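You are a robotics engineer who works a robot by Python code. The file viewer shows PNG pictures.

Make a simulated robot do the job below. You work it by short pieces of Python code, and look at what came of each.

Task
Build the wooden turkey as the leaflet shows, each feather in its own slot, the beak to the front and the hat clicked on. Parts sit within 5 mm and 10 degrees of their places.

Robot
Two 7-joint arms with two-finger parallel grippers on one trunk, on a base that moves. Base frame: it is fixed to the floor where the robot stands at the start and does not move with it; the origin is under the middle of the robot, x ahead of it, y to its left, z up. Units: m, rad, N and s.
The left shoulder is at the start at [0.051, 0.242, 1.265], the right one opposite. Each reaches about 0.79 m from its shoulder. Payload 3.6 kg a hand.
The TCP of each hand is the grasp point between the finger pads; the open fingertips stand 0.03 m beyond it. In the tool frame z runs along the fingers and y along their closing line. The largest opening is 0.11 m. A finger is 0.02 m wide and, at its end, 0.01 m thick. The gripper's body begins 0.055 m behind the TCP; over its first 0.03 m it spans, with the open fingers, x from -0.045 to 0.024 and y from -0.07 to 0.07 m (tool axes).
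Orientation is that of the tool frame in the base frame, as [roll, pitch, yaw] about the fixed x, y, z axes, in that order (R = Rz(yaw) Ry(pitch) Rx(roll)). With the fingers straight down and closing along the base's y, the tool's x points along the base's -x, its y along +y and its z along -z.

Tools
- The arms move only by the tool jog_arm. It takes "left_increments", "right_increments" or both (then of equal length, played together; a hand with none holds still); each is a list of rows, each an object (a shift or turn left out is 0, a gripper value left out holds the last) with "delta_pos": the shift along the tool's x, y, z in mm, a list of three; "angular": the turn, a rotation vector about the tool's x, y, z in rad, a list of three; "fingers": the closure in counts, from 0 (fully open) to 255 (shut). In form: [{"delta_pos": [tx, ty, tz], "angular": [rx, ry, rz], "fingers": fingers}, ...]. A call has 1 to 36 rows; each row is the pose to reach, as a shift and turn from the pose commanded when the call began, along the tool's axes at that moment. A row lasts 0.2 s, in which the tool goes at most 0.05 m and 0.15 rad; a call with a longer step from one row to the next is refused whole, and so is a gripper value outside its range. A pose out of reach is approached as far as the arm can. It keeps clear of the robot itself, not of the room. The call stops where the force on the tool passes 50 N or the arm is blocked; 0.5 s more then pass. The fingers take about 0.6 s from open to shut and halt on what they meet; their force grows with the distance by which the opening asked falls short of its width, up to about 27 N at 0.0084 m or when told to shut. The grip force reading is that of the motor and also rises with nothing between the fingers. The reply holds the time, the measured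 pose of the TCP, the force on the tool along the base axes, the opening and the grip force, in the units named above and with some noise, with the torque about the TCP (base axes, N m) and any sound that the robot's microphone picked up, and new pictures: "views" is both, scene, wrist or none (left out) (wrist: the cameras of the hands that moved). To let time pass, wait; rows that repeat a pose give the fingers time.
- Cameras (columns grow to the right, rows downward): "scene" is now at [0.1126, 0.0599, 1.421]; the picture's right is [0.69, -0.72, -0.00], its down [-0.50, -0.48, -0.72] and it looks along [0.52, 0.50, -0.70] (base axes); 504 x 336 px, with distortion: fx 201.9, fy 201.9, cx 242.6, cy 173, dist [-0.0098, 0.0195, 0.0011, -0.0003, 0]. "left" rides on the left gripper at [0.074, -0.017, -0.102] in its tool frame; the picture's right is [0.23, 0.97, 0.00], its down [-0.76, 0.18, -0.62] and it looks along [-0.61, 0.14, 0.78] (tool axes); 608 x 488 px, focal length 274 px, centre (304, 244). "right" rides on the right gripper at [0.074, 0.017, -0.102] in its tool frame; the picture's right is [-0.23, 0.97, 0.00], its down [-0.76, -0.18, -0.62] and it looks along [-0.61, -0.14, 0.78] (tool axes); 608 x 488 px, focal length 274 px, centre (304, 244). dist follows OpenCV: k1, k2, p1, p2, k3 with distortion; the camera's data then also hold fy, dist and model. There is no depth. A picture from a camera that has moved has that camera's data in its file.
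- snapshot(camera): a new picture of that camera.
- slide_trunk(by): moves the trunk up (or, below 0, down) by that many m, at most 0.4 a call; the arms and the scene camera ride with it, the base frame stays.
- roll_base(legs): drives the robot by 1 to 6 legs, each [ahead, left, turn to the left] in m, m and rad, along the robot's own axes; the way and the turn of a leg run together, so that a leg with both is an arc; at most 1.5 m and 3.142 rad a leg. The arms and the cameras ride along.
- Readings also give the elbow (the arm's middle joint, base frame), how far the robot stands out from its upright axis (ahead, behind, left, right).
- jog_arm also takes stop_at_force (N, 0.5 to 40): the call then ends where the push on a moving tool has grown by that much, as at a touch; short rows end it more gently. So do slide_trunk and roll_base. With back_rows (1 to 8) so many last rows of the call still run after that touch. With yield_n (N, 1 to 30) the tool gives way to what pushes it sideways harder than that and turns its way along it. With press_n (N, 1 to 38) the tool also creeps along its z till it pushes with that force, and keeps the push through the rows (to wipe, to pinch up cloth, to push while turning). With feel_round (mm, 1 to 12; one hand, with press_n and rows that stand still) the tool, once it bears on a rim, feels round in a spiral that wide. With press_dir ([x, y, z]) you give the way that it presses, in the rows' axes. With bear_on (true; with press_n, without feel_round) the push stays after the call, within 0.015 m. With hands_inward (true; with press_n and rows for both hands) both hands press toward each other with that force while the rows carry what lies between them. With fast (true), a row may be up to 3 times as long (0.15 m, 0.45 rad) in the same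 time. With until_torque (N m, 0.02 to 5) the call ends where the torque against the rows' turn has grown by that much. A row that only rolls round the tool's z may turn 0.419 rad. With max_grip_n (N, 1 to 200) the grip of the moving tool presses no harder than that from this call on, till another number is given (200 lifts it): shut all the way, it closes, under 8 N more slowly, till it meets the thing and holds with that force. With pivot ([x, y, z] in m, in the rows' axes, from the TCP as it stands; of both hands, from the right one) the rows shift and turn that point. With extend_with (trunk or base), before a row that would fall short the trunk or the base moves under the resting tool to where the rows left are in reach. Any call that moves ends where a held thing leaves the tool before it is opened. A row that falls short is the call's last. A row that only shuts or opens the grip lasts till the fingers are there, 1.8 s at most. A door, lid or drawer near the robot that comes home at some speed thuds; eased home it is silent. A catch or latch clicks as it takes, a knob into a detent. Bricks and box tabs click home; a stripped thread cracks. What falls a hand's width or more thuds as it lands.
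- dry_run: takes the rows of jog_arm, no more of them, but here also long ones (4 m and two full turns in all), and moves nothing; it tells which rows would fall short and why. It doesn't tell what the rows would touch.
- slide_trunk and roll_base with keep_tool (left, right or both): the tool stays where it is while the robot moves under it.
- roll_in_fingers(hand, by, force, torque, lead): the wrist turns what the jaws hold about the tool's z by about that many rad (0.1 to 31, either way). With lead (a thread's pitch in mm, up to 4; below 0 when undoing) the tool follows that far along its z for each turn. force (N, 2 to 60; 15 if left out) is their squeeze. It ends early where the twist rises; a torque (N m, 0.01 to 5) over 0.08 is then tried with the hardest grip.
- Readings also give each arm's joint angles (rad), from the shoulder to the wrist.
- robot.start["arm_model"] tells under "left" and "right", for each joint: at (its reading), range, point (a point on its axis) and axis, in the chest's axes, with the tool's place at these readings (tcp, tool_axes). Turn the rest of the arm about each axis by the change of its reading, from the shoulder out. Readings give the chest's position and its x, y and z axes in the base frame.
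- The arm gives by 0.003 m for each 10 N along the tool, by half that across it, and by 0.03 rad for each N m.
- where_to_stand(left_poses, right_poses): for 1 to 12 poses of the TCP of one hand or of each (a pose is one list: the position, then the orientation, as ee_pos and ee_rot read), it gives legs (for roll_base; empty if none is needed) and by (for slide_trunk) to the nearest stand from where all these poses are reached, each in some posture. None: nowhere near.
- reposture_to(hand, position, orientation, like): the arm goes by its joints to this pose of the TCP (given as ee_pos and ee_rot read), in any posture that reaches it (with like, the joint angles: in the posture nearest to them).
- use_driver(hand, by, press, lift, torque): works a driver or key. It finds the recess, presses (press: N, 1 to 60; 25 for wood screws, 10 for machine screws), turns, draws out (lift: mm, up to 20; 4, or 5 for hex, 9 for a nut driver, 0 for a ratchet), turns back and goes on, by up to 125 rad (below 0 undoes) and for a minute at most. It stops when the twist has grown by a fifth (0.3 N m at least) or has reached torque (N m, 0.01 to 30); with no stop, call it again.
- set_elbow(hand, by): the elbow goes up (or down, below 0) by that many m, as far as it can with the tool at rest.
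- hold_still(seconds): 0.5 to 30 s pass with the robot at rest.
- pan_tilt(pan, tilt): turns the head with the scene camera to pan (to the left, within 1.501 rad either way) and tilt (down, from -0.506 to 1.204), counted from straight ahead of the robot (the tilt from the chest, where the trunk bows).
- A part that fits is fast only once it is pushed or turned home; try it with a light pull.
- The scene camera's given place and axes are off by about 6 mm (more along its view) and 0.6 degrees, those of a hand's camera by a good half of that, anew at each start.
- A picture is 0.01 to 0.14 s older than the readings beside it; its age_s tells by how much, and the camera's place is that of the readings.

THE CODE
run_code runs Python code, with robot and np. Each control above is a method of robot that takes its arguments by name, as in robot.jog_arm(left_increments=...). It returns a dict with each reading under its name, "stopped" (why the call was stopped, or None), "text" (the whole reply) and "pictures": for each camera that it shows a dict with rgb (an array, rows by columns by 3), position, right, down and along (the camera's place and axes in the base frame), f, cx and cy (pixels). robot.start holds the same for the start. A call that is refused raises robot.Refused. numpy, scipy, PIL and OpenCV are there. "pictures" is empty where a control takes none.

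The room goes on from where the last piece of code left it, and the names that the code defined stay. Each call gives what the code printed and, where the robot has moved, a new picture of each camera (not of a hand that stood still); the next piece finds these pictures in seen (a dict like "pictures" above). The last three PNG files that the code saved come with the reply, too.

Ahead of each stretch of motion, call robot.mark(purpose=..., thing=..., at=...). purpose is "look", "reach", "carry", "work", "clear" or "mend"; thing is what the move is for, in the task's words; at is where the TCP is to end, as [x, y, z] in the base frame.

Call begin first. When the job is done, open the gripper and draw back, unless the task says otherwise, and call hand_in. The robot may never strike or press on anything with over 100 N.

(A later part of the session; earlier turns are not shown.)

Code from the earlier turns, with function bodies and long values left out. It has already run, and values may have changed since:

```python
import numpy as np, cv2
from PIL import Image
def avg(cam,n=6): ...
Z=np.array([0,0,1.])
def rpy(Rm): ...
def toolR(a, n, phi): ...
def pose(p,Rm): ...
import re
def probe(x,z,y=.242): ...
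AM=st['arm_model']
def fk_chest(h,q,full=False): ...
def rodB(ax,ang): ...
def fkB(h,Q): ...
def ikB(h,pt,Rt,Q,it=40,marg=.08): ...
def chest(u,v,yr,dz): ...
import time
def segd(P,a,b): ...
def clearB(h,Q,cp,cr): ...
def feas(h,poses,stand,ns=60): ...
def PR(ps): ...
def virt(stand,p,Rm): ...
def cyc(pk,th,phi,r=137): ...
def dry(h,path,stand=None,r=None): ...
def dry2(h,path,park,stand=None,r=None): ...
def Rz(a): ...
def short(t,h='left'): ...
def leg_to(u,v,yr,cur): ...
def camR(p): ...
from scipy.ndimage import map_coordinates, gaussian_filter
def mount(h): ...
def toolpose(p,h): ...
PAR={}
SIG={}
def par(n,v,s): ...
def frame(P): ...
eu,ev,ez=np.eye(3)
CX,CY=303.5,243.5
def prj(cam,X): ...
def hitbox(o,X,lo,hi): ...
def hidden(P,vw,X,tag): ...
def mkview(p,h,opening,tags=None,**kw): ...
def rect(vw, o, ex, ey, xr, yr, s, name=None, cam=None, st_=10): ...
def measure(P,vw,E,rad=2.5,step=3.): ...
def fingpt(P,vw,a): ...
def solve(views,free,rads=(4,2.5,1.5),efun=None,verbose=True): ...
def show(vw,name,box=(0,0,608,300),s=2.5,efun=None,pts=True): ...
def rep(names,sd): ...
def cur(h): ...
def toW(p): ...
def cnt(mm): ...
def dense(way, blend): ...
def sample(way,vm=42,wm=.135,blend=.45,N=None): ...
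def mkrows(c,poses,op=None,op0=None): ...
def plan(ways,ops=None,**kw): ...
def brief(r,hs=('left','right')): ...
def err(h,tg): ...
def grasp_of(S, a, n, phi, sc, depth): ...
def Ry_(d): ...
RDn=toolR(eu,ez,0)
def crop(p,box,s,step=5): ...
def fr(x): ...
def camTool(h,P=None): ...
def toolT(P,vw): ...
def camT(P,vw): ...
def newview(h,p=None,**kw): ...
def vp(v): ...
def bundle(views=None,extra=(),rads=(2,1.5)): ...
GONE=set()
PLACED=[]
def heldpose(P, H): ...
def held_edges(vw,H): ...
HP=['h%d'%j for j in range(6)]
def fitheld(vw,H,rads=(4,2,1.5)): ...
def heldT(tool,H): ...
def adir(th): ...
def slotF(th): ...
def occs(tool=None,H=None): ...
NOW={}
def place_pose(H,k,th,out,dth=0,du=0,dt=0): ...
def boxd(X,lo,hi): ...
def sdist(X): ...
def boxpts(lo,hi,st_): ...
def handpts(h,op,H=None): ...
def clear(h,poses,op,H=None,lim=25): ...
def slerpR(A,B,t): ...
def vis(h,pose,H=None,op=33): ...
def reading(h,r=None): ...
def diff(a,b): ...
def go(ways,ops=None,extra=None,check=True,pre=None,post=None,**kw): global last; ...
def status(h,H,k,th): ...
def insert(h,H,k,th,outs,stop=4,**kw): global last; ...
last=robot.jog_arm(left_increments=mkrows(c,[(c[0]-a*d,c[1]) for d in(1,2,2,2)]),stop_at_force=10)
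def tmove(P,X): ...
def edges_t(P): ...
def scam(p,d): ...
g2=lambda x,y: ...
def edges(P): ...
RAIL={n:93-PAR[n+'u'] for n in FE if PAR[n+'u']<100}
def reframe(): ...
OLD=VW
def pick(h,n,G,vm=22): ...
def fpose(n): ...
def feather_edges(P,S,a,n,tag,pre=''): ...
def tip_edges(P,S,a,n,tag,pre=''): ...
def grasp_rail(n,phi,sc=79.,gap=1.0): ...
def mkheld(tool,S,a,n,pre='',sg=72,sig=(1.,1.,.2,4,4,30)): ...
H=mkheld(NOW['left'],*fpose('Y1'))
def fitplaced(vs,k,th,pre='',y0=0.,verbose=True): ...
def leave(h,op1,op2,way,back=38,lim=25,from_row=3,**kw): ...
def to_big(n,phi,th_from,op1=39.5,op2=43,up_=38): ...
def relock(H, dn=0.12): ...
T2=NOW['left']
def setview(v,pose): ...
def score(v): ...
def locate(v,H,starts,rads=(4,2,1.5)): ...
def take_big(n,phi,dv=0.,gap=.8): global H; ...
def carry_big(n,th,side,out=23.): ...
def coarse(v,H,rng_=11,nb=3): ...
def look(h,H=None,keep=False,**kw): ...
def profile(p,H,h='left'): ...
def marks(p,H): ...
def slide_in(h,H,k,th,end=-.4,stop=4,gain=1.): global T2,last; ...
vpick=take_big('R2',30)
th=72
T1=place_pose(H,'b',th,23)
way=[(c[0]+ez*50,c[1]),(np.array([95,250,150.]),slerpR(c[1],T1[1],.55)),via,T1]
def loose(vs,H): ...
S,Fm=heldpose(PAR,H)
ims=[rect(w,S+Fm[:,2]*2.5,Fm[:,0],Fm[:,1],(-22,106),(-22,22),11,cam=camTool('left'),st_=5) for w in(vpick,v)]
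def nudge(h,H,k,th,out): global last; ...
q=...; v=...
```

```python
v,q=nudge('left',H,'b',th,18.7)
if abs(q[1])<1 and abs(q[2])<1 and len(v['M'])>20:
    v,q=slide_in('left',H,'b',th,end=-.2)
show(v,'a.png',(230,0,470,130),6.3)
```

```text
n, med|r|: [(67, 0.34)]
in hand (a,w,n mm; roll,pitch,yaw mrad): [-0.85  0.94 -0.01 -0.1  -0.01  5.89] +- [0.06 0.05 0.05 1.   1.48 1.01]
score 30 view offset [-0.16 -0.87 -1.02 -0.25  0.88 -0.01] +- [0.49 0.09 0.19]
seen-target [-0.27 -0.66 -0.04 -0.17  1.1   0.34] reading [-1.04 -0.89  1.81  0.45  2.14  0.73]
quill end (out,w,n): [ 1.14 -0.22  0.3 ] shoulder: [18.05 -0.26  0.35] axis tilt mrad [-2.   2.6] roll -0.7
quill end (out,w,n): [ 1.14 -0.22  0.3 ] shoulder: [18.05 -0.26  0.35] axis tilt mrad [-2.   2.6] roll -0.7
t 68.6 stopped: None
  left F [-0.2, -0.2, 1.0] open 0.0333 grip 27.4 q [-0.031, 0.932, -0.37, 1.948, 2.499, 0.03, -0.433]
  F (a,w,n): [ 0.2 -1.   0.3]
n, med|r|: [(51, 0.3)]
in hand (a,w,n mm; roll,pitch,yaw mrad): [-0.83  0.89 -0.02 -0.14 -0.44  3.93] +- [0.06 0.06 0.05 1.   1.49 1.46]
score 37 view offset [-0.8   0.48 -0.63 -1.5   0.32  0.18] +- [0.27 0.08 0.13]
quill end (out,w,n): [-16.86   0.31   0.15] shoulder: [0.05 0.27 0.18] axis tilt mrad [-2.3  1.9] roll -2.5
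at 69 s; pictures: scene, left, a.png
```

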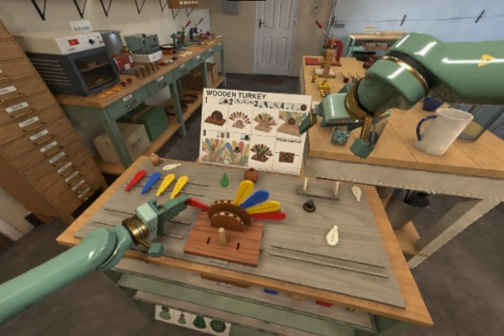

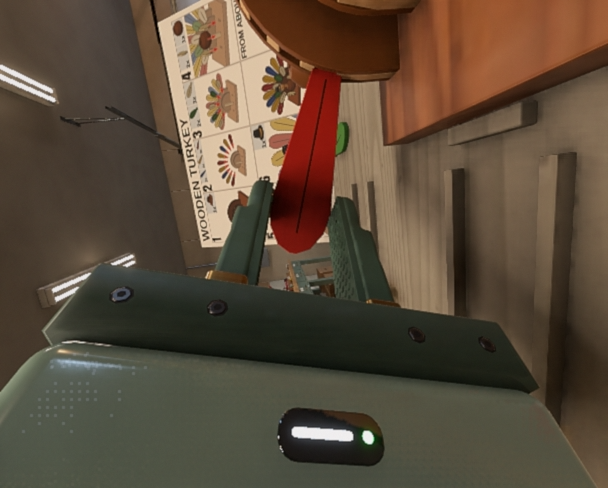

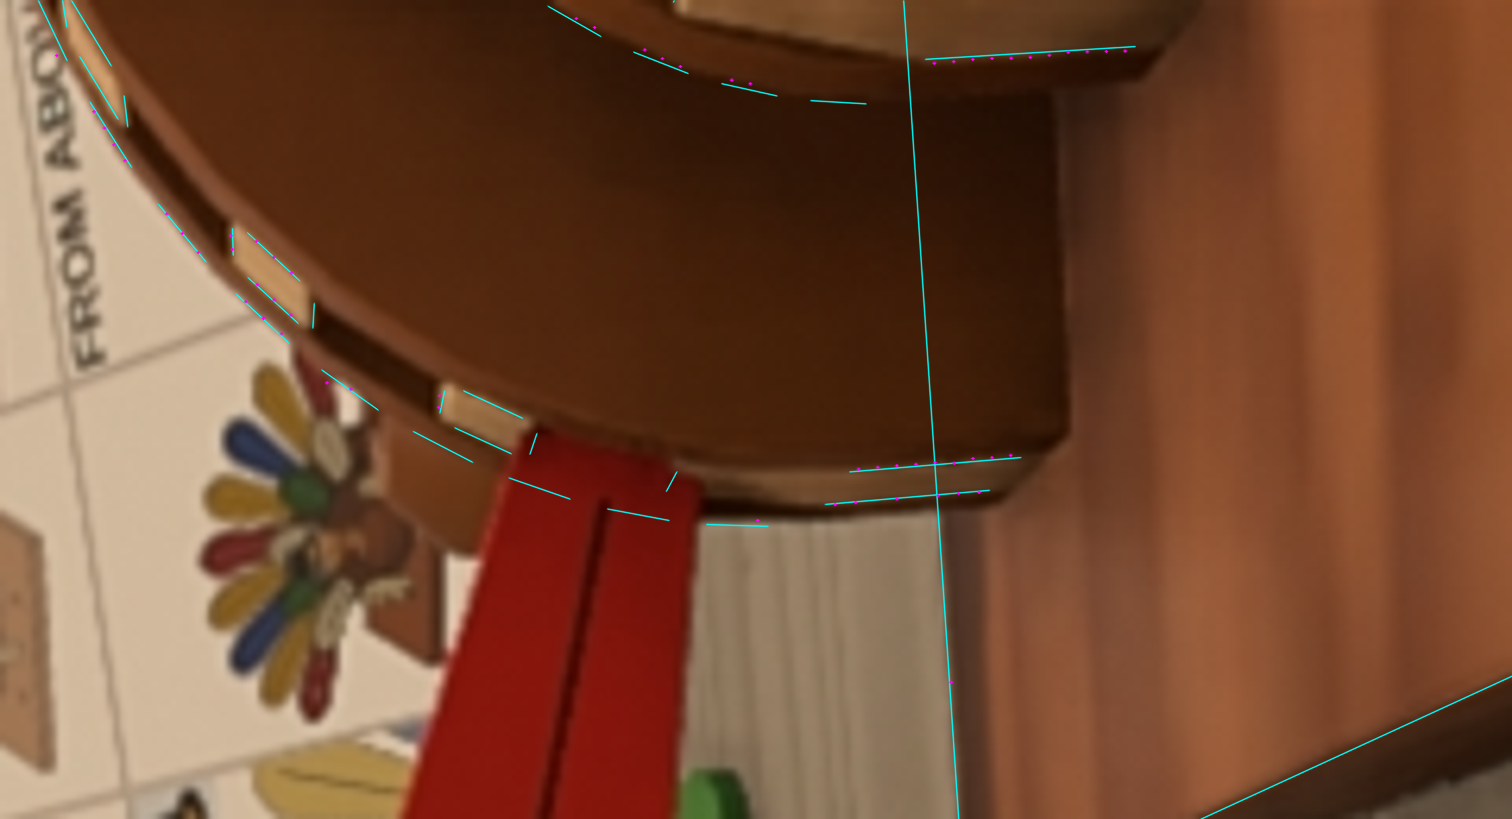

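```python
def rayT(vw,uv,P=None):
    cam=camT(P or PAR,vw);d=cam[1]@np.array([(uv[0]-CX)/274,(uv[1]-CY)/274,1]);return cam[0],d/np.linalg.norm(d)
def triT(*obs):
    A=np.zeros((3,3));b=np.zeros(3)
    for vw,uv in obs: o,d=rayT(vw,uv);M=np.eye(3)-np.outer(d,d);A+=M;b+=M@o
    X=np.linalg.solve(A,b);return X.round(1),[(prj(camT(PAR,vw),X)-uv).round(1) for vw,uv in obs]
print('paper corners',triT((OLD[0],(314,57)),(OLD[2],(245,59.5))),triT((OLD[0],(430,33)),(OLD[2],(353,89))))
print('top corner',triT((OLD[0],(9.5,165.3)),(OLD[3],(45,120))))
rect(OLD[3],[0,0,-11],-ev,eu,(-430,430),(100,400),1.8,'a.png',st_=50)
rect(OLD[0],[0,0,-11],-ev,eu,(-430,430),(100,400),1.8,'b.png',st_=50)
o,F=frame(PAR);O=o/1000;yaw=PAR['yaw']/1000;U,V=F[:,0],F[:,1]
def wp(T_): return pose(np.array(toW(T_[0])),F@T_[1])
def bigposes(n,th,phi):
    RAIL.setdefault(n,73.);G=grasp_rail(n,phi);S,a,nn=fpose(n);Fm=np.stack([a,np.cross(nn,a),nn],1);Rm=slotF(th)@Fm.T@G[1]
    St=np.array([118,0,18])+adir(th)*65;p=St+slotF(th)@Fm.T@(G[0]-S)
    return [G,(p+adir(th)*50,Rm),(p,Rm),(p-Rm[:,2]*38,Rm)]
def clearB(h,Q,cp,cr):
    p,Rm,P,A=fkB(h,Q);el=P[:,3];wr=P[:,5];c=[]
    for t in(0,.33,.66,1):
        x=el*(1-t)+wr*t
        c.append(segd(x,np.array([0,0,-.7]),np.array([0.02,0,.15]))-.20)
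        xw=x@cr.T+cp-O; c.append(np.maximum(xw@Z-.07,-(xw@U)-.10))
    return np.min(c,0)
J2=[('Y3',54),('B2',36),('Y4',18),('R3',0)]
ps=[wp(t) for n,th_ in J2 for t in bigposes(n,th_,22)]
for u0 in(-345,):
  for yr in(-12,-20,-28):
    for v0 in(100,150,200,250):
        ok,Q,el=feas('left',ps,(u0,v0,yr,0),40);print(u0,yr,v0,ok.sum(1).reshape(4,4).tolist())
```

```text
paper corners (array([ -23.5,   18.6, -788. ]), [array([0.1, 0.2]), array([-0. , -0.3])]) (array([ -16.8,  434.2, -836.3]), [array([0. , 0.3]), array([ 0. , -0.2])])
top corner (array([ -33.2, -480.6,  -23.3]), [array([0.3, 0.1]), array([-0.3, -0.1])])
-345 -12 100 [[0, 16, 10, 15], [0, 0, 9, 0], [0, 10, 12, 0], [0, 5, 4, 1]]
-345 -12 150 [[0, 8, 12, 8], [0, 13, 11, 0], [0, 13, 9, 4], [0, 6, 9, 4]]
-345 -12 200 [[0, 11, 8, 0], [0, 13, 7, 10], [0, 6, 2, 6], [0, 4, 4, 2]]
-345 -12 250 [[0, 14, 9, 8], [0, 10, 13, 9], [0, 10, 7, 6], [0, 0, 0, 0]]
-345 -20 100 [[17, 0, 12, 0], [13, 0, 11, 0], [19, 6, 4, 0], [18, 10, 7, 6]]
-345 -20 150 [[13, 12, 11, 15], [18, 8, 9, 0], [15, 14, 5, 7], [13, 8, 9, 4]]
-345 -20 200 [[0, 9, 13, 0], [15, 9, 13, 11], [15, 11, 11, 7], [17, 4, 4, 5]]
-345 -20 250 [[0, 7, 9, 9], [16, 11, 9, 12], [0, 14, 8, 7], [22, 2, 4, 5]]
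-345 -28 100 [[19, 0, 0, 0], [25, 0, 0, 0], [20, 0, 8, 0], [17, 9, 6, 8]]
-345 -28 150 [[15, 0, 12, 0], [13, 0, 15, 0], [16, 9, 8, 8], [14, 8, 4, 8]]
-345 -28 200 [[11, 13, 10, 14], [12, 7, 8, 7], [12, 9, 10, 7], [16, 11, 7, 5]]
-345 -28 250 [[14, 9, 11, 10], [15, 13, 12, 12], [8, 14, 10, 11], [14, 6, 5, 3]]
at 69 s; pictures: a.png, b.png
```

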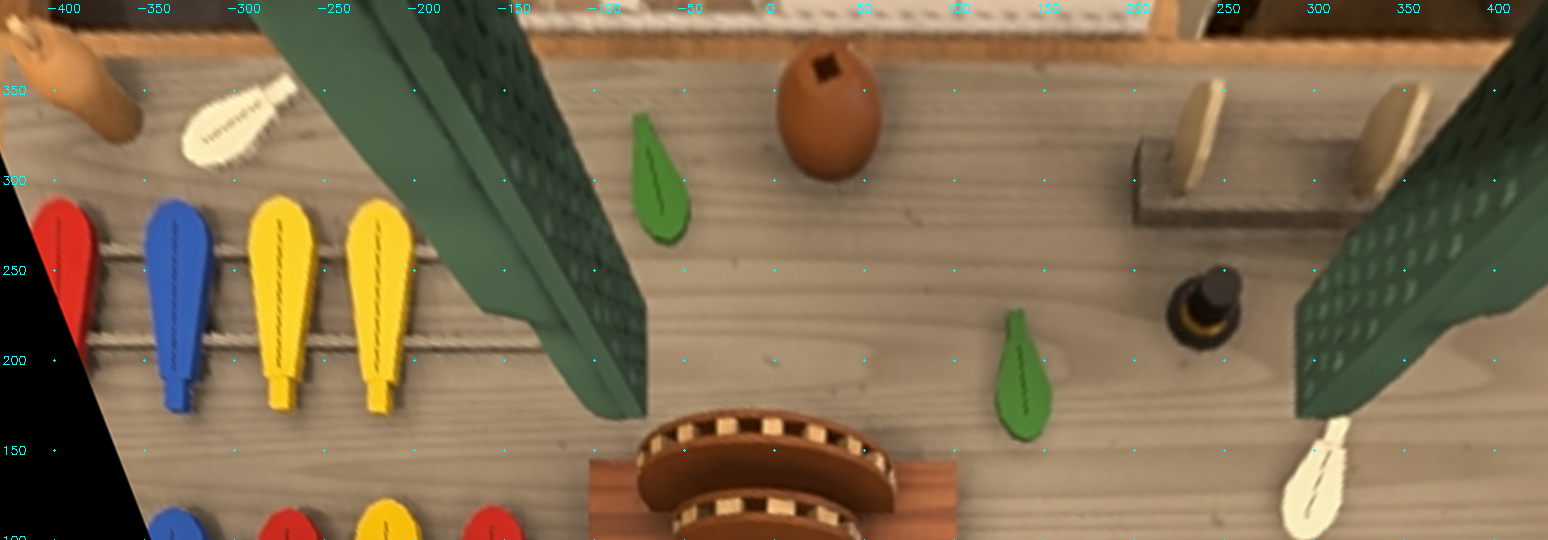

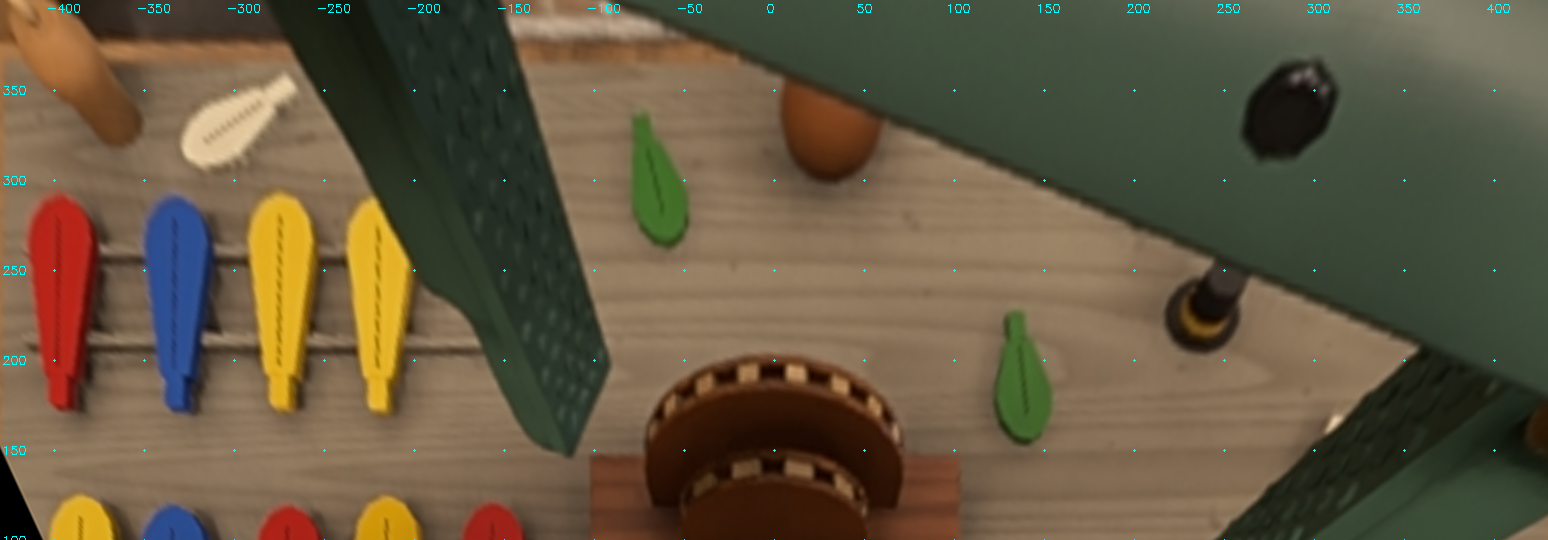

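```python
def standT(r=None):
    r=r or last;x,y,hd=r['robot x, y, heading'];o,F=frame(PAR);p=F.T@(np.array([x,y,0])*1000-o);return (p[0],p[1],np.degrees(hd-.003-PAR['yaw']/1000))
def ride(T_,s_from,s_to):
    Rr=Rz(s_to[2]-s_from[2]);return Rr@(T_[0]-[s_from[0],s_from[1],0])+[s_to[0],s_to[1],0],Rr@T_[1]
def vdry(ways,stand):
    s0=standT();k={};N=max(len(w) for w in ways.values())
    for h,w in ways.items():
        w=[ride(t,stand,s0) for t in w];w=w+[w[-1]]*(N-len(w));k[h+'_increments']=mkrows(NOW[h],w)
    return robot.dry_run(**k)['text']
print(standT());NOW['right']=reading('right');NOW['left']=T2
S2=(-345,220,-26);S3=(-345,-200,25)
aD=-np.array([.96,-.27,0]);aD/=np.linalg.norm(aD)
parkR=ride((np.array([95,-310,250.]),toolR(aD,ez,np.radians(22))),S3,S2)
print(parkR[0],ride(parkR,S2,standT())[0])
c=NOW['left'];back=ride((c[0]-c[1][:,2]*38,c[1]),standT(),S2)
def mix2(A,B,t,p): return (np.array(p,float),slerpR(A[1],B[1],t))
cR=ride(NOW['right'],standT(),S2)
for sgn in(1,-1):
    midR=((cR[0]+parkR[0])/2,Rz(sgn*90-26)@RDn);print(sgn,short(vdry({'right':[midR,parkR]},S2),'right'))
for n,th_ in J2:
    G,o50,fin,bk=bigposes(n,th_,22);up1=(G[0]+ez*60,G[1]);G3=bigposes('Y3',54,22)[0]
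    seq=[back,(G3[0]+ez*170,G3[1]),up1,G,up1,mix2(G,o50,.55,[130,(G[0][1]+o50[0][1])/2+30,215]),o50,fin,bk]
    t=vdry({'left':[back]*2+seq,'right':[((cR[0]+parkR[0])/2,Rz(-90-26)@RDn),parkR]},S2);print(n,short(t))
```

```text
(np.float64(-384.67406639447245), np.float64(-130.6230656831825), np.float64(0.015140615933951425))
[-153.5851 -191.1695  250.    ] [ -32.3112 -416.1759  250.    ]
1 row 1, 2 (row 1: joint 7 at its end (1 is at the shoulder); short by 0.11 m and 1.03 rad; another posture of the arm rea
-1 row 2 (row 2: joint 3, 7 at its end (1 is at the shoulder); short by 0.07 m and 1.85 rad; another posture of the arm rea
Y3 row 4, 5, 6, 7, 8, 9 (row 4: joint 3, 5 at its end (1 is at the shoulder); short by 0.119 m and 1.187 rad; the last pose [other too]
B2 row 4, 5, 6, 7, 8, 9, 10, 11 (row 4: joint 3, 5 at its end (1 is at the shoulder); short by 0.119 m and 1.187 rad; anoth [other too]
Y4 row 4, 5, 6, 7, 8, 9, 10, 11 (row 4: joint 3, 5 at its end (1 is at the shoulder); short by 0.119 m and 1.187 rad; anoth [other too]
R3 row 4, 5, 6, 7, 8, 9, 10, 11 (row 4: joint 3, 5 at its end (1 is at the shoulder); short by 0.119 m and 1.187 rad; anoth [other too]
at 69 s; pictures: scene
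```

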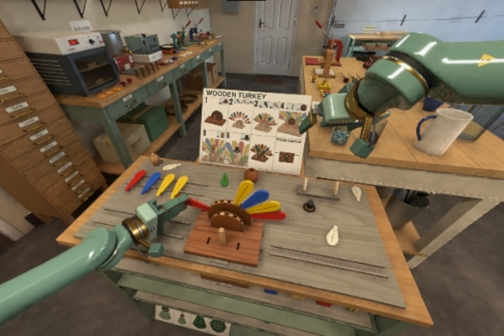

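```python
s0=standT();c=NOW['left'];b0=(c[0]-c[1][:,2]*38,c[1]);Rp=toolR(eu,ez,np.radians(30))
G3=bigposes('Y3',54,22)[0];trav=ride((G3[0]+ez*190-eu*30,G3[1]),S2,s0);print(trav[0])
outway=[b0,(np.array([85,235,160.]),slerpR(c[1],Rp,.5)),trav]
print(robot.dry_run(left_increments=mkrows(c,sample([c]+outway)))['text'])
pR=ride((np.array([-60,-260,280.]),Rz(-60)@RDn),S2,S2)
for n,th_ in J2:
    G,o50,fin,bk=bigposes(n,th_,22);up1=(G[0]+ez*60,G[1])
    seq=[ride(t,s0,S2) for t in outway]+[up1,G,up1,mix2(G,o50,.55,[130,(G[0][1]+o50[0][1])/2+30,215]),o50,fin,bk,mix2(G,o50,.55,[100,(G[0][1]+o50[0][1])/2+30,215]),up1]
    t=vdry({'left':seq,'right':[pR]},S2);print(n,short(t))
def postures(h,T_,stand,dz=0,ns=150):
    ok,Q,el=feas(h,[wp(T_)],(*stand,dz),ns);q=Q[0][ok[0]];rg=np.array(AM[h]['range']);m=np.minimum(q-rg[:,0],rg[:,1]-q).min(1)
    return q,m,(el[0][ok[0]]-O)@np.stack([U,V,Z],1)*1000
GD=(np.array([105,-298,10.]),toolR(aD,ez,np.radians(22)))
for nm,T_ in(('pick D',GD),('slot -60',(np.array([68,-82,66.]),toolR(adir(-60),-eu,np.radians(22)))),('slot 0',(np.array([66,0,105.]),toolR(adir(0),-eu,np.radians(10)))),('pick E',(np.array([350,-410,15.]),toolR(eu,ez,0)))):
    q,m,el=postures('right',T_,S3);print(nm);i=np.argsort(-m)[:40:5];print(np.c_[q[i].round(2),m[i].round(2),el[i].round()])
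```

```text
[140.1708 120.6472 209.5368]
every row is in reach
Y3 row 8, 11, 12 (row 8: joint 4 at its end (1 is at the shoulder); short by 0.079 m and 0.593 rad; another posture of the 
B2 row 11, 12 (row 11: joint 4 at its end (1 is at the shoulder); short by 0.096 m and 0.419 rad; another posture of the ar
Y4 row 8, 9, 10, 11 (row 8: joint 7 at its end (1 is at the shoulder); short by 0.087 m and 0.471 rad; another posture of t
R3 row 8, 9, 10, 11 (row 8: joint 2, 7 at its end (1 is at the shoulder); short by 0.018 m and 0.07 rad; another posture of
pick D
[[   1.66    0.91   -2.25    2.25    1.24   -1.55   -0.39    0.27   91.   -519.    338.  ]
 [   0.04    0.15   -0.12    2.25    2.01    2.49   -0.19    0.27 -166.   -430.     46.  ]
 [   1.16    1.02   -1.66    2.25    1.27   -1.84   -0.5     0.27   57.   -556.    265.  ]
 [   0.82    1.     -1.26    2.25    1.28   -2.01   -0.57    0.27   29.   -566.    219.  ]
 [   0.26    0.71   -0.56    2.25    1.22   -2.38   -0.79    0.27  -57.   -544.    117.  ]
 [   0.68    0.97   -1.1     2.25    1.28   -2.08   -0.61    0.27   15.   -567.    199.  ]
 [   0.38    0.83   -0.74    2.25    2.75    2.27    0.79    0.11  -28.   -558.    147.  ]
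 [   1.84    0.78   -2.49    2.25    1.2    -1.38   -0.31    0.08  102.   -486.    377.  ]]
slot -60
[[   0.97    0.38   -1.83    2.01    1.7     2.34   -1.17    0.5    45.   -382.    159.  ]
 [   0.22    0.27   -1.04    2.01    1.67    1.53   -1.28    0.5  -121.   -429.     54.  ]
 [   1.05    0.35   -1.91    2.01    1.72    2.42   -1.15    0.44   57.   -369.    176.  ]
 [   1.13    0.32   -2.      2.01    0.56   -2.5    -2.3     0.36   66.   -356.    193.  ]
 [   1.22    0.28   -2.09    2.01    0.72   -2.58   -2.13    0.28   75.   -338.    213.  ]
 [   1.31    0.22   -2.19    2.01    1.81    2.66   -1.03    0.21   80.   -318.    236.  ]
 [   1.58   -0.04   -2.48    2.01    1.32   -2.67   -1.5     0.08   69.   -240.    309.  ]
 [   1.58   -0.04   -2.49    2.01    1.32   -2.67   -1.5     0.08   69.   -240.    309.  ]]
slot 0
[[   0.7    -0.06   -1.36    1.6     0.1    -2.45    2.37    0.35  -50.   -279.    107.  ]
 [   0.58   -0.09   -1.23    1.6     1.34    2.25   -2.61    0.31  -80.   -282.     90.  ]
 [   0.48   -0.13   -1.13    1.6    -0.39   -2.1     2.      0.27 -108.   -283.     79.  ]
 [   0.88   -0.03   -1.53    1.6     1.33    2.75   -2.76    0.11  -13.   -269.    138.  ]
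 [   1.59   -0.28   -2.26    1.6     1.82   -2.78   -2.58    0.08   21.   -177.    318.  ]]
pick E
[[   1.25    0.85   -1.33    0.88    1.89   -1.61    0.93    0.84   85.   -505.    273.  ]
 [   0.95    0.68   -0.48    0.88    1.45   -1.98    0.96    0.84   69.   -478.    212.  ]
 [   0.89    0.54   -0.13    0.88    1.2    -2.11    0.91    0.75   64.   -451.    192.  ]
 [   0.89    0.45    0.07    0.88    1.01   -2.17    0.85    0.69   62.   -430.    184.  ]
 [   0.96    0.24    0.55    0.88    2.11    2.16    2.24    0.64   63.   -376.    184.  ]
 [   1.02    0.16    0.76    0.88    0.21   -2.1     0.47    0.57   66.   -353.    193.  ]
 [   1.14    0.07    1.08    0.88    1.66    1.95    2.13    0.48   73.   -326.    216.  ]
 [   1.27    0.03    1.37    0.88   -0.58   -1.78    0.11    0.43   81.   -310.    244.  ]]
at 69 s; pictures: scene
```

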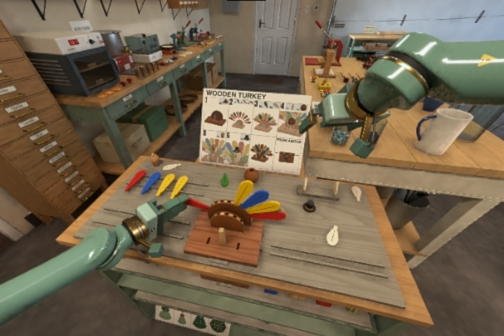

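```python
def trial(stand,n,th_,phi,back=30):
    G,o50,fin,bk=bigposes(n,th_,phi);up1=(G[0]+ez*60,G[1]);bk=(fin[0]-fin[1][:,2]*back,fin[1])
    o45=(fin[0]+adir(th_)*42,fin[1]);mid=mix2(G,o50,.5,[170,(G[0][1]+o50[0][1])/2,max(150,o45[0][2])])
    seq=[ride(t,s0,stand) for t in outway]+[up1,G,up1,mid,o45,fin,bk]
    pR=ride((np.array([-60,-260,280.]),Rz(-60)@RDn),S2,stand)
    t=short(vdry({'left':seq,'right':[pR]},stand))
    if t.startswith('ok'): return 'ok'
    m=re.search(r'row (\d+): (joint [\d, ]+|the arm is stretched|the arm would meet the \w+|[^;]*)',t);return m.group(1)+':'+m.group(2).replace('joint ','j').replace('the arm is ','').replace('the arm would meet the ','').strip()[:9]
t0=time.time()
for yr in(-10,-16,-22):
  for v0 in(100,150,200):
    print(yr,v0,[[trial((-338,v0,yr),n,th_,phi) for n,th_ in J2] for phi in(15,20)])
print(time.time()-t0)
```

```text
-10 100 [['ok', '10:robot', '10:robot', '8:j6, 7'], ['5:stretched', '10:robot', '10:robot', '8:j7']]
-10 150 [['ok', '10:robot', '10:robot', '8:j6, 7'], ['4:stretched', '10:robot', '5:stretched', '8:j6, 7']]
-10 200 [['5:stretched', '10:robot', 'ok', 'ok'], ['4:stretched', '10:robot', '4:stretched', 'ok']]
-16 100 [['ok', '10:robot', '10:robot', '8:j7'], ['ok', '8:j4', '10:robot', '8:j7']]
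-16 150 [['ok', '10:robot', '10:robot', '8:j7'], ['ok', '10:robot', 'ok', '8:j7']]
-16 200 [['ok', '10:robot', 'ok', '8:j7'], ['5:stretched', '10:robot', 'ok', '8:j2, 7']]
-22 100 [['8:j4', '8:j4', '10:robot', '8:j7'], ['8:j4', '8:j4', '8:j4, 6, 7', '8:j7']]
-22 150 [['ok', '10:robot', '8:j6, 7', '8:j7'], ['ok', '10:robot', '8:j6, 7', '8:j7']]
-22 200 [['ok', '10:robot', '8:j6, 7', '8:j7'], ['ok', '10:robot', '8:j6, 7', '8:j2, 7']]
25.70655870437622
at 69 s; pictures: scene
```

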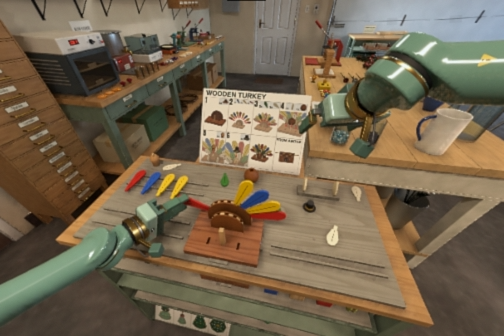

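```python
for n,th_ in(('R3',0),('Y4',18)):
    G,o50,fin,bk=bigposes(n,th_,20)
    q,m,el=postures('left',fin,(-338,160,-15),ns=300);i=np.where(q[:,5]<0)[0];i=i[np.argsort(el[i,2])][::max(1,len(i)//9)];print(n);print(np.c_[q[i].round(2),el[i].round()])
def trial(stand,n,th_,phi):
    G,o50,fin,bk=bigposes(n,th_,phi);up1=(G[0]+ez*60,G[1]);bk=(fin[0]-fin[1][:,2]*12+adir(th_)*10,fin[1])
    o45=(fin[0]+adir(th_)*42,fin[1]);mid=mix2(G,o50,.5,[170,(G[0][1]+o50[0][1])/2,max(150,o45[0][2])])
    seq=[ride(t,s0,stand) for t in outway]+[up1,G,up1,mid,o45,fin,bk]
    pR=ride((np.array([-60,-260,280.]),Rz(-60)@RDn),S2,stand)
    t=short(vdry({'left':seq,'right':[pR]},stand))
    if t.startswith('ok'): return 'ok'
    m=re.search(r'row (\d+): (joint [\d, ]+|the arm is stretched|the arm would meet the \w+|[^;]*)',t);return m.group(1)+':'+m.group(2).replace('joint ','j').replace('the arm is ','').replace('the arm would meet the ','').strip()[:9]
for yr in(-12,-14,-16):
  for v0 in(165,185,205):
    print(yr,v0,[[trial((-340,v0,yr),n,th_,phi) for n,th_ in J2] for phi in(16,20)],trial((-340,v0,yr),'R3',0,24))
```

```text
R3
[[   0.54   -0.21   -1.07    1.77   -0.16   -2.13    1.74 -112.    255.     93.  ]
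 [   0.57   -0.2    -1.09    1.77   -0.11   -2.17    1.78 -104.    257.     96.  ]
 [   0.61   -0.18   -1.12    1.77   -0.03   -2.22    1.85  -93.    260.    100.  ]
 [   0.62   -0.17   -1.13    1.77   -0.     -2.24    1.88  -89.    261.    102.  ]
 [   0.63   -0.17   -1.14    1.77    0.01   -2.26    1.89  -86.    261.    103.  ]
 [   0.67   -0.15   -1.17    1.77    0.1    -2.31    1.96  -75.    263.    109.  ]
 [   0.68   -0.15   -1.18    1.77    0.12   -2.33    1.99  -71.    264.    111.  ]
 [   0.71   -0.14   -1.2     1.77    0.17   -2.37    2.03  -65.    265.    114.  ]
 [   0.77   -0.11   -1.25    1.77    0.3    -2.45    2.15  -50.    267.    124.  ]
 [   0.77   -0.11   -1.25    1.77    0.31   -2.45    2.15  -49.    268.    125.  ]
 [   0.79   -0.11   -1.27    1.77    0.34   -2.47    2.18  -46.    268.    127.  ]
 [   0.83   -0.1    -1.3     1.77    0.43   -2.53    2.27  -35.    269.    135.  ]
 [   0.84   -0.09   -1.31    1.77    0.45   -2.54    2.29  -33.    269.    137.  ]
 [   0.86   -0.09   -1.33    1.77    0.5    -2.57    2.34  -28.    270.    141.  ]
 [   1.04   -0.06   -1.47    1.77    0.91   -2.78    2.71    6.    269.    179.  ]
 [   1.04   -0.06   -1.48    1.77    0.91   -2.78    2.71    6.    269.    179.  ]]
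Y4
[[   0.35   -0.1    -0.96    2.01   -0.32   -1.84    1.76 -149.    302.     63.  ]
 [   0.49   -0.01   -1.08    2.01   -0.11   -2.04    1.98 -103.    317.     76.  ]
 [   0.91    0.13   -1.42    2.01    0.57   -2.52    2.69    1.    331.    147.  ]
 [   1.04    0.14   -1.53    2.01    0.79   -2.64    2.92   24.    328.    177.  ]
 [   1.04    0.14   -1.53    2.01    0.79   -2.64    2.92   24.    328.    177.  ]
 [   1.04    0.14   -1.53    2.01    0.79   -2.64    2.92   24.    328.    177.  ]
 [   1.32    0.12   -1.77    2.01    1.21   -2.76   -2.92   59.    312.    249.  ]
 [   1.32    0.12   -1.77    2.01    1.21   -2.76   -2.92   59.    312.    249.  ]
 [   1.32    0.12   -1.77    2.01    1.21   -2.76   -2.92   59.    312.    249.  ]
 [   1.32    0.12   -1.77    2.01    1.21   -2.76   -2.92   59.    312.    249.  ]
 [   2.09   -0.32   -2.37    2.01    1.48   -1.99   -2.59    5.    196.    458.  ]]
-12 165 [['ok', 'ok', 'ok', '8:j6, 7'], ['5:stretched', 'ok', 'ok', '8:j6, 7']] 5:stretched
-12 185 [['5:stretched', 'ok', 'ok', 'ok'], ['4:stretched', 'ok', '5:stretched', 'ok']] 5:stretched
-12 205 [['5:stretched', 'ok', 'ok', 'ok'], ['4:stretched', 'ok', '5:stretched', 'ok']] 5:stretched
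-14 165 [['ok', 'ok', 'ok', '8:j6, 7'], ['5:stretched', 'ok', 'ok', '8:j2, 7']] 8:j2, 7
-14 185 [['ok', 'ok', 'ok', '8:j6, 7'], ['5:stretched', 'ok', 'ok', '8:j2, 7']] 9:j2, 7
-14 205 [['5:stretched', 'ok', 'ok', 'ok'], ['4:stretched', 'ok', 'ok', 'ok']] ok
-16 165 [['ok', 'ok', 'ok', '8:j7'], ['ok', 'ok', 'ok', '8:j7']] 8:j2, 7
-16 185 [['ok', 'ok', 'ok', '8:j7'], ['ok', 'ok', 'ok', '8:j2, 7']] 9:j2, 7
-16 205 [['ok', 'ok', 'ok', '8:j2, 7'], ['5:stretched', 'ok', 'ok', '8:j2, 7']] 9:j2, 7
at 69 s; pictures: scene
```

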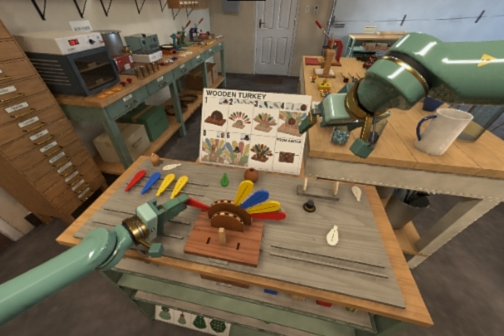

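```python
S2=(-340,175,-16);S3=(-340,-150,22)
PLACED.append(('b',72,''))
G3=bigposes('Y3',54,20)[0];trav=ride((G3[0]+ez*150-eu*25,G3[1]),S2,s0);print(trav[0])
# does the riding hand pass clear of the fan?
clear('left',[ride(trav,s0,tuple(np.array(s0)+t*(np.array(S2)-s0))) for t in np.linspace(0,1,12)],44,lim=60)
robot.mark(purpose='clear',thing='red feather',at=toW(trav[0]))
leave('left',42,43,[(np.array([85,235,150.]),slerpR(c[1],Rp,.5)),trav],lim=40)
def chestT(r=None):
    r=r or last;o,F=frame(PAR);return F.T@(np.array(r['chest position'])*1000-o),F.T@np.array(r['chest axes']).T
def ik(h,T_,q0,marg=.06):
    cp,cr=chestT();Q=np.atleast_2d(np.array(q0,float));n=len(Q)
    Q,e,P=ikB(h,np.tile(cr.T@(T_[0]-cp)/1000,(n,1)),np.tile(cr.T@T_[1],(n,1,1)),Q,marg=marg);return Q,e,P[:,3]*1000@cr.T+cp
def jpath(h,q0,q1,n=25):
    cp,cr=chestT();Q=np.linspace(q0,q1,n);p,Rm,P,A=fkB(h,Q);return [(cp+cr@a*1000,cr@b) for a,b in zip(p,Rm)],P[:,3]*1000@cr.T+cp
parkR=ride((np.array([90,-300,235.]),toolR(aD,ez,np.radians(22))),S3,s0)
Q,e,el=ik('right',parkR,[.82,1.0,-1.26,2.25,1.28,-2.01,-.57]);print(parkR[0],Q,e,el)
ps,els=jpath('right',last['right_joint angles'],Q[0]);print(np.array([p[0] for p in ps])[::3].round());clear('right',ps,110,lim=80)
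```

```text
[162.3522  68.6501 169.8265]
clear: wrist-leaflet 50.2@11 / 12
clear: body-mat 32.2@0, finger-b+72 32.8@1 / 35
t 72.8 stopped: None
  left F [0.6, 0.9, 0.3] open 0.043 grip 0.0 q [1.637, 0.424, -1.548, 0.977, 2.632, -2.271, 1.674]
  reading-target [-1.01  1.6   2.3  -4.14 -1.21 -1.27]
[ -42.0967 -430.691   235.    ] [[ 1.4354  1.1777 -1.0763  2.4533  2.3979 -2.5404 -0.2464]] [0.0226] [[-191.0308 -651.8119  338.0494]]
[[ 212. -228.  292.]
 [ 146. -147.  310.]
 [ 113. -118.  387.]
 [ 130. -152.  453.]
 [ 166. -223.  455.]
 [ 174. -296.  395.]
 [ 130. -353.  314.]
 [  49. -399.  257.]
 [ -31. -438.  236.]]
clear:  / 25
at 73 s; pictures: scene, left
```

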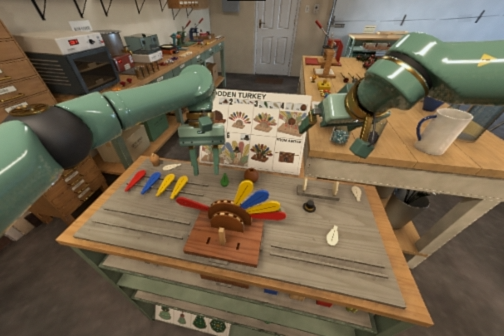

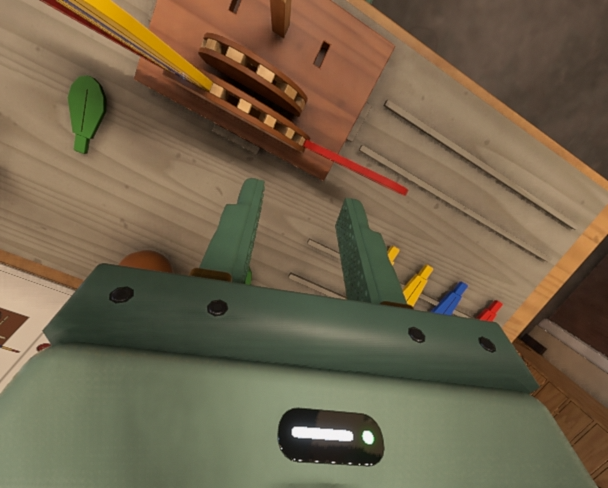

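```python
vtop=look('left');vtop_pose=NOW['left']
sd=solve([vtop],vp(vtop)+['tu','tv','ta'],rads=(2.5,1.5),efun=edges_t);rep(['tu','tv','ta']+vp(vtop),sd)
for k in('tu','tv','ta'): PAR[k]=0.
NOW['left']=trav
rect(vtop,[225,-134,-11],-np.array([1,.07,0]),np.array([.07,-1,0]),(-10,85),(-25,25),12,'a.png',st_=5)
parkR=ride((np.array([170,-300,150.]),toolR(aD,ez,np.radians(15))),S3,s0)
Q,e,el=ik('right',parkR,[1.16,1.02,-1.66,2.25,1.27,-1.84,-.5]);print(parkR[0],Q,e,el)
ps,els=jpath('right',last['right_joint angles'],Q[0]);print(np.array([p[0] for p in ps])[::3].round());clear('right',ps,110,lim=80)
```

```text
score 157 view offset [ 0.22  0.53 -0.86 -4.43  1.13 -2.1 ] +- [0.1  0.1  0.14]
n, med|r|: [(213, 0.16)]
tu -0.03±0.35, tv -2.57±0.29, ta 0.56±1.12, V33_0 1.09±0.30, V33_1 -1.72±0.32, V33_2 0.74±0.22, V33_3 -2.32±0.61, V33_4 0.15±0.79, V33_5 -0.34±0.90
[  32.0859 -460.6399  150.    ] [[ 1.5123  1.1918 -1.4831  2.1691  1.8609 -1.9226 -0.887 ]] [0.] [[-192.4842 -652.5498  338.0043]]
[[ 212. -228.  292.]
 [ 164. -173.  287.]
 [ 141. -147.  329.]
 [ 158. -166.  376.]
 [ 195. -227.  386.]
 [ 218. -305.  343.]
 [ 197. -377.  266.]
 [ 128. -428.  192.]
 [  32. -461.  150.]]
clear:  / 25
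at 73 s; pictures: a.png
```

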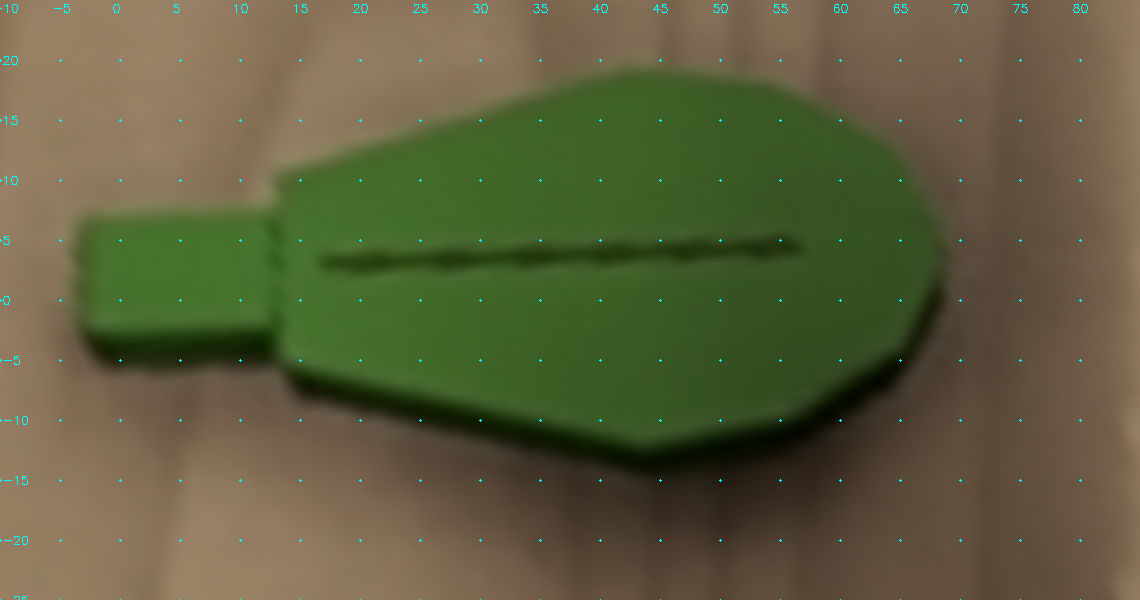

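```python
def repost(h,T_,q):
    global last
    o,F=frame(PAR);last=robot.reposture_to(hand=h,position=toW(T_[0]),orientation=[float(t) for t in rpy(F@T_[1])],like=[float(t) for t in q]);brief(last,[h]);NOW[h]=T_;print('  reading-target',diff(reading(h),T_))
def drive(stand):
    global last,O,yaw,U,V
    o,F=frame(PAR);O=o/1000;yaw=PAR['yaw']/1000;U,V=F[:,0],F[:,1]
    x,y,hd=last['robot x, y, heading'];lg=leg_to(*stand,(x,y,hd-.003));print(lg)
    # the arc must not bulge toward the bench
    th=lg[2];s_=standT();pp=[np.array(s_[:2])+Rz(s_[2])[:2,:2]@(np.array([[np.sin(th*t),np.cos(th*t)-1],[1-np.cos(th*t),np.sin(th*t)]])/th@lg[:2])*1000 for t in np.linspace(0,1,9)];print('max u',max(p[0] for p in pp))
    assert max(p[0] for p in pp)<-322
    last=robot.roll_base(legs=[lg]);brief(last);print(standT(),last['stands out'])
    for h in('left','right'): NOW[h]=reading(h)
robot.mark(purpose='clear',thing='right hand makes room for the left',at=toW(parkR[0]))
repost('right',parkR,Q[0])
robot.mark(purpose='reach',thing='yellow feather of the far row',at=toW(G3[0]+ez*150-eu*25))
drive(S2)
v=look('left');show(v,'a.png',(0,0,608,300),2.5)
```

```text
t 77.7 stopped: None
  right F [0.3, 0.2, -0.2] open 0.1102 grip 0.2 q [1.503, 1.197, -1.47, 2.169, 1.866, -1.929, -0.888]
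  reading-target [-0.57  0.48  0.13  0.04  0.98 -2.01]
[0.0017512967762593045, 0.30987374318767397, -0.2795169339179201]
max u -340.0
t 80.5 stopped: None
  left F [-0.8, -0.5, -0.2] open 0.043 grip 0.0 q [1.635, 0.426, -1.546, 0.977, 2.63, -2.271, 1.674]
  right F [0.4, -1.5, -0.4] open 0.1102 grip 0.1 q [1.504, 1.196, -1.47, 2.169, 1.866, -1.93, -0.887]
(np.float64(-338.8911103646265), np.float64(173.58255710701053), np.float64(-16.715227001886085)) [0.663, 0.323, 0.408, 0.588]
score 195 view offset [ 0.26 -0.61 -0.03 -0.39  0.21 -1.22] +- [0.19 0.16 0.21]
at 81 s; pictures: scene, right, left, a.png
```

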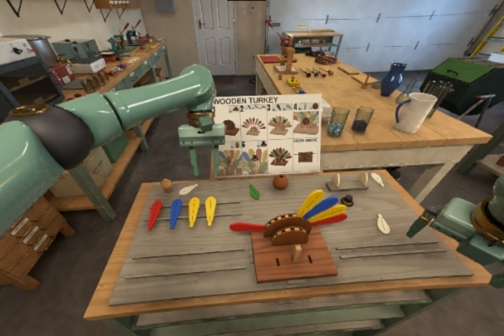

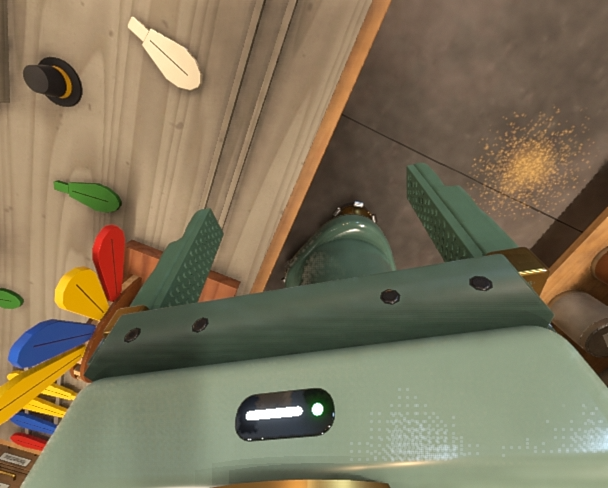

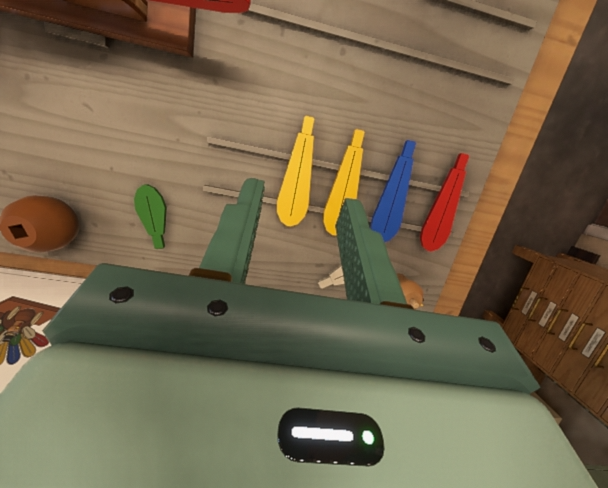

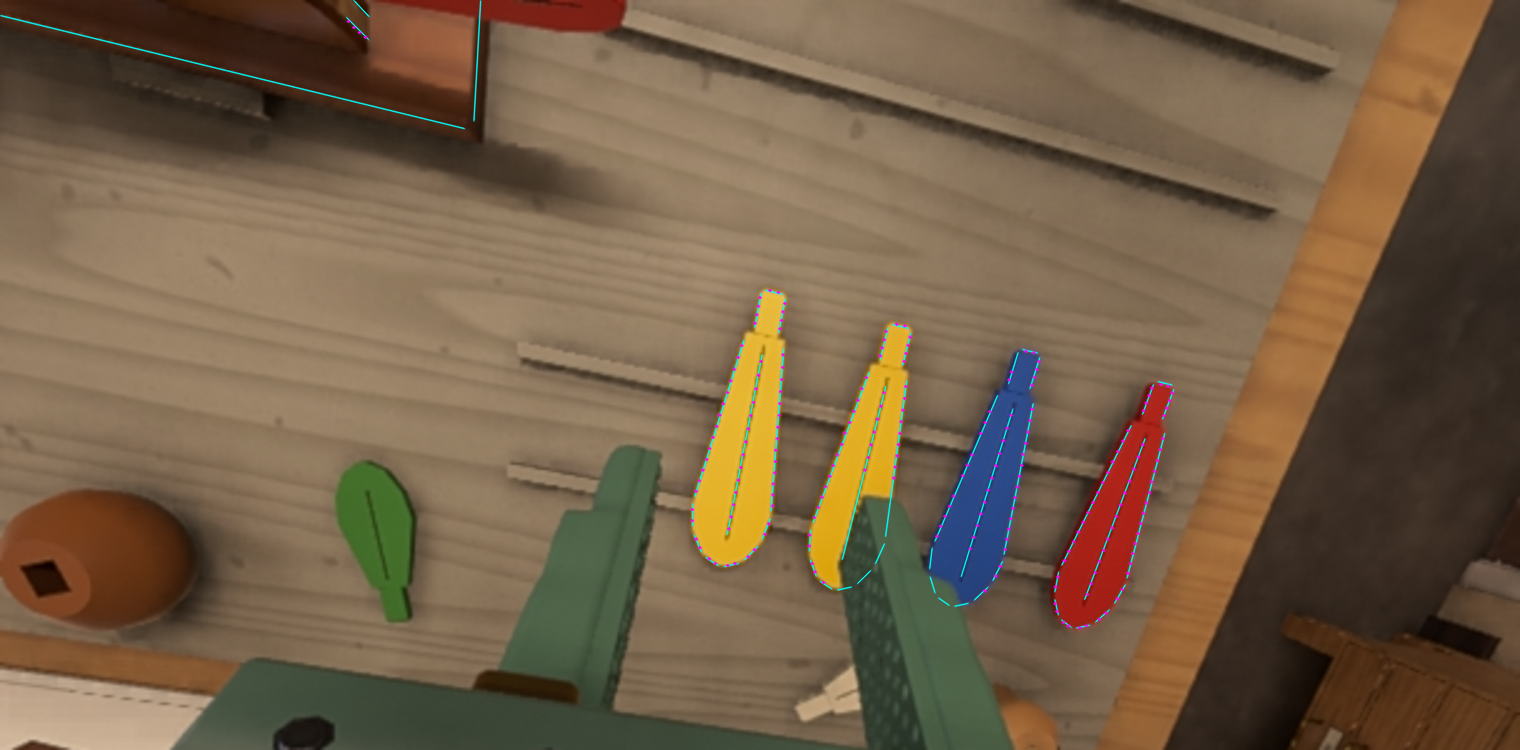

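```python
vS2=v;vR2=newview('right',avg('right',5),skip=set(GONE));setview(vR2,reading('right'))
for k in vp(vR2): PAR[k]*=.3;SIG[k]=(PAR[k],SIG[k][1])
def railedge(vw,vs,u0=245,u1=275):
    cam=camT(PAR,vw);us=np.arange(u0,u1,.1);out=[]
    for v_ in vs:
        pr=np.mean([map_coordinates(vw['im'].sum(2),prj(cam,np.stack([us,0*us+v_+d,0*us+PAR['fz']-5],1)).T[::-1],order=1) for d in(-2,-1,0,1,2)],0)
        g_=np.gradient(gaussian_filter(pr,5));out.append((v_,round(us[np.argmax(g_)],1),round(us[np.argmin(g_)],1)))
    return out
print(railedge(vS2,[130,190,246,362]));print({n:round(PAR[n+'u'],1) for n,_ in J2})
rect(vS2,[0,0,PAR['fz']-5],-ev,eu,(-420,-110),(160,300),4.5,'a.png')
```

```text
[(130, np.float64(257.2), np.float64(262.9)), (190, np.float64(257.5), np.float64(263.2)), (246, np.float64(257.7), np.float64(263.6)), (362, np.float64(258.7), np.float64(264.6))]
{'Y3': 185.9, 'B2': 186.4, 'Y4': 188.0, 'R3': 187.0}
at 81 s; pictures: a.png
```

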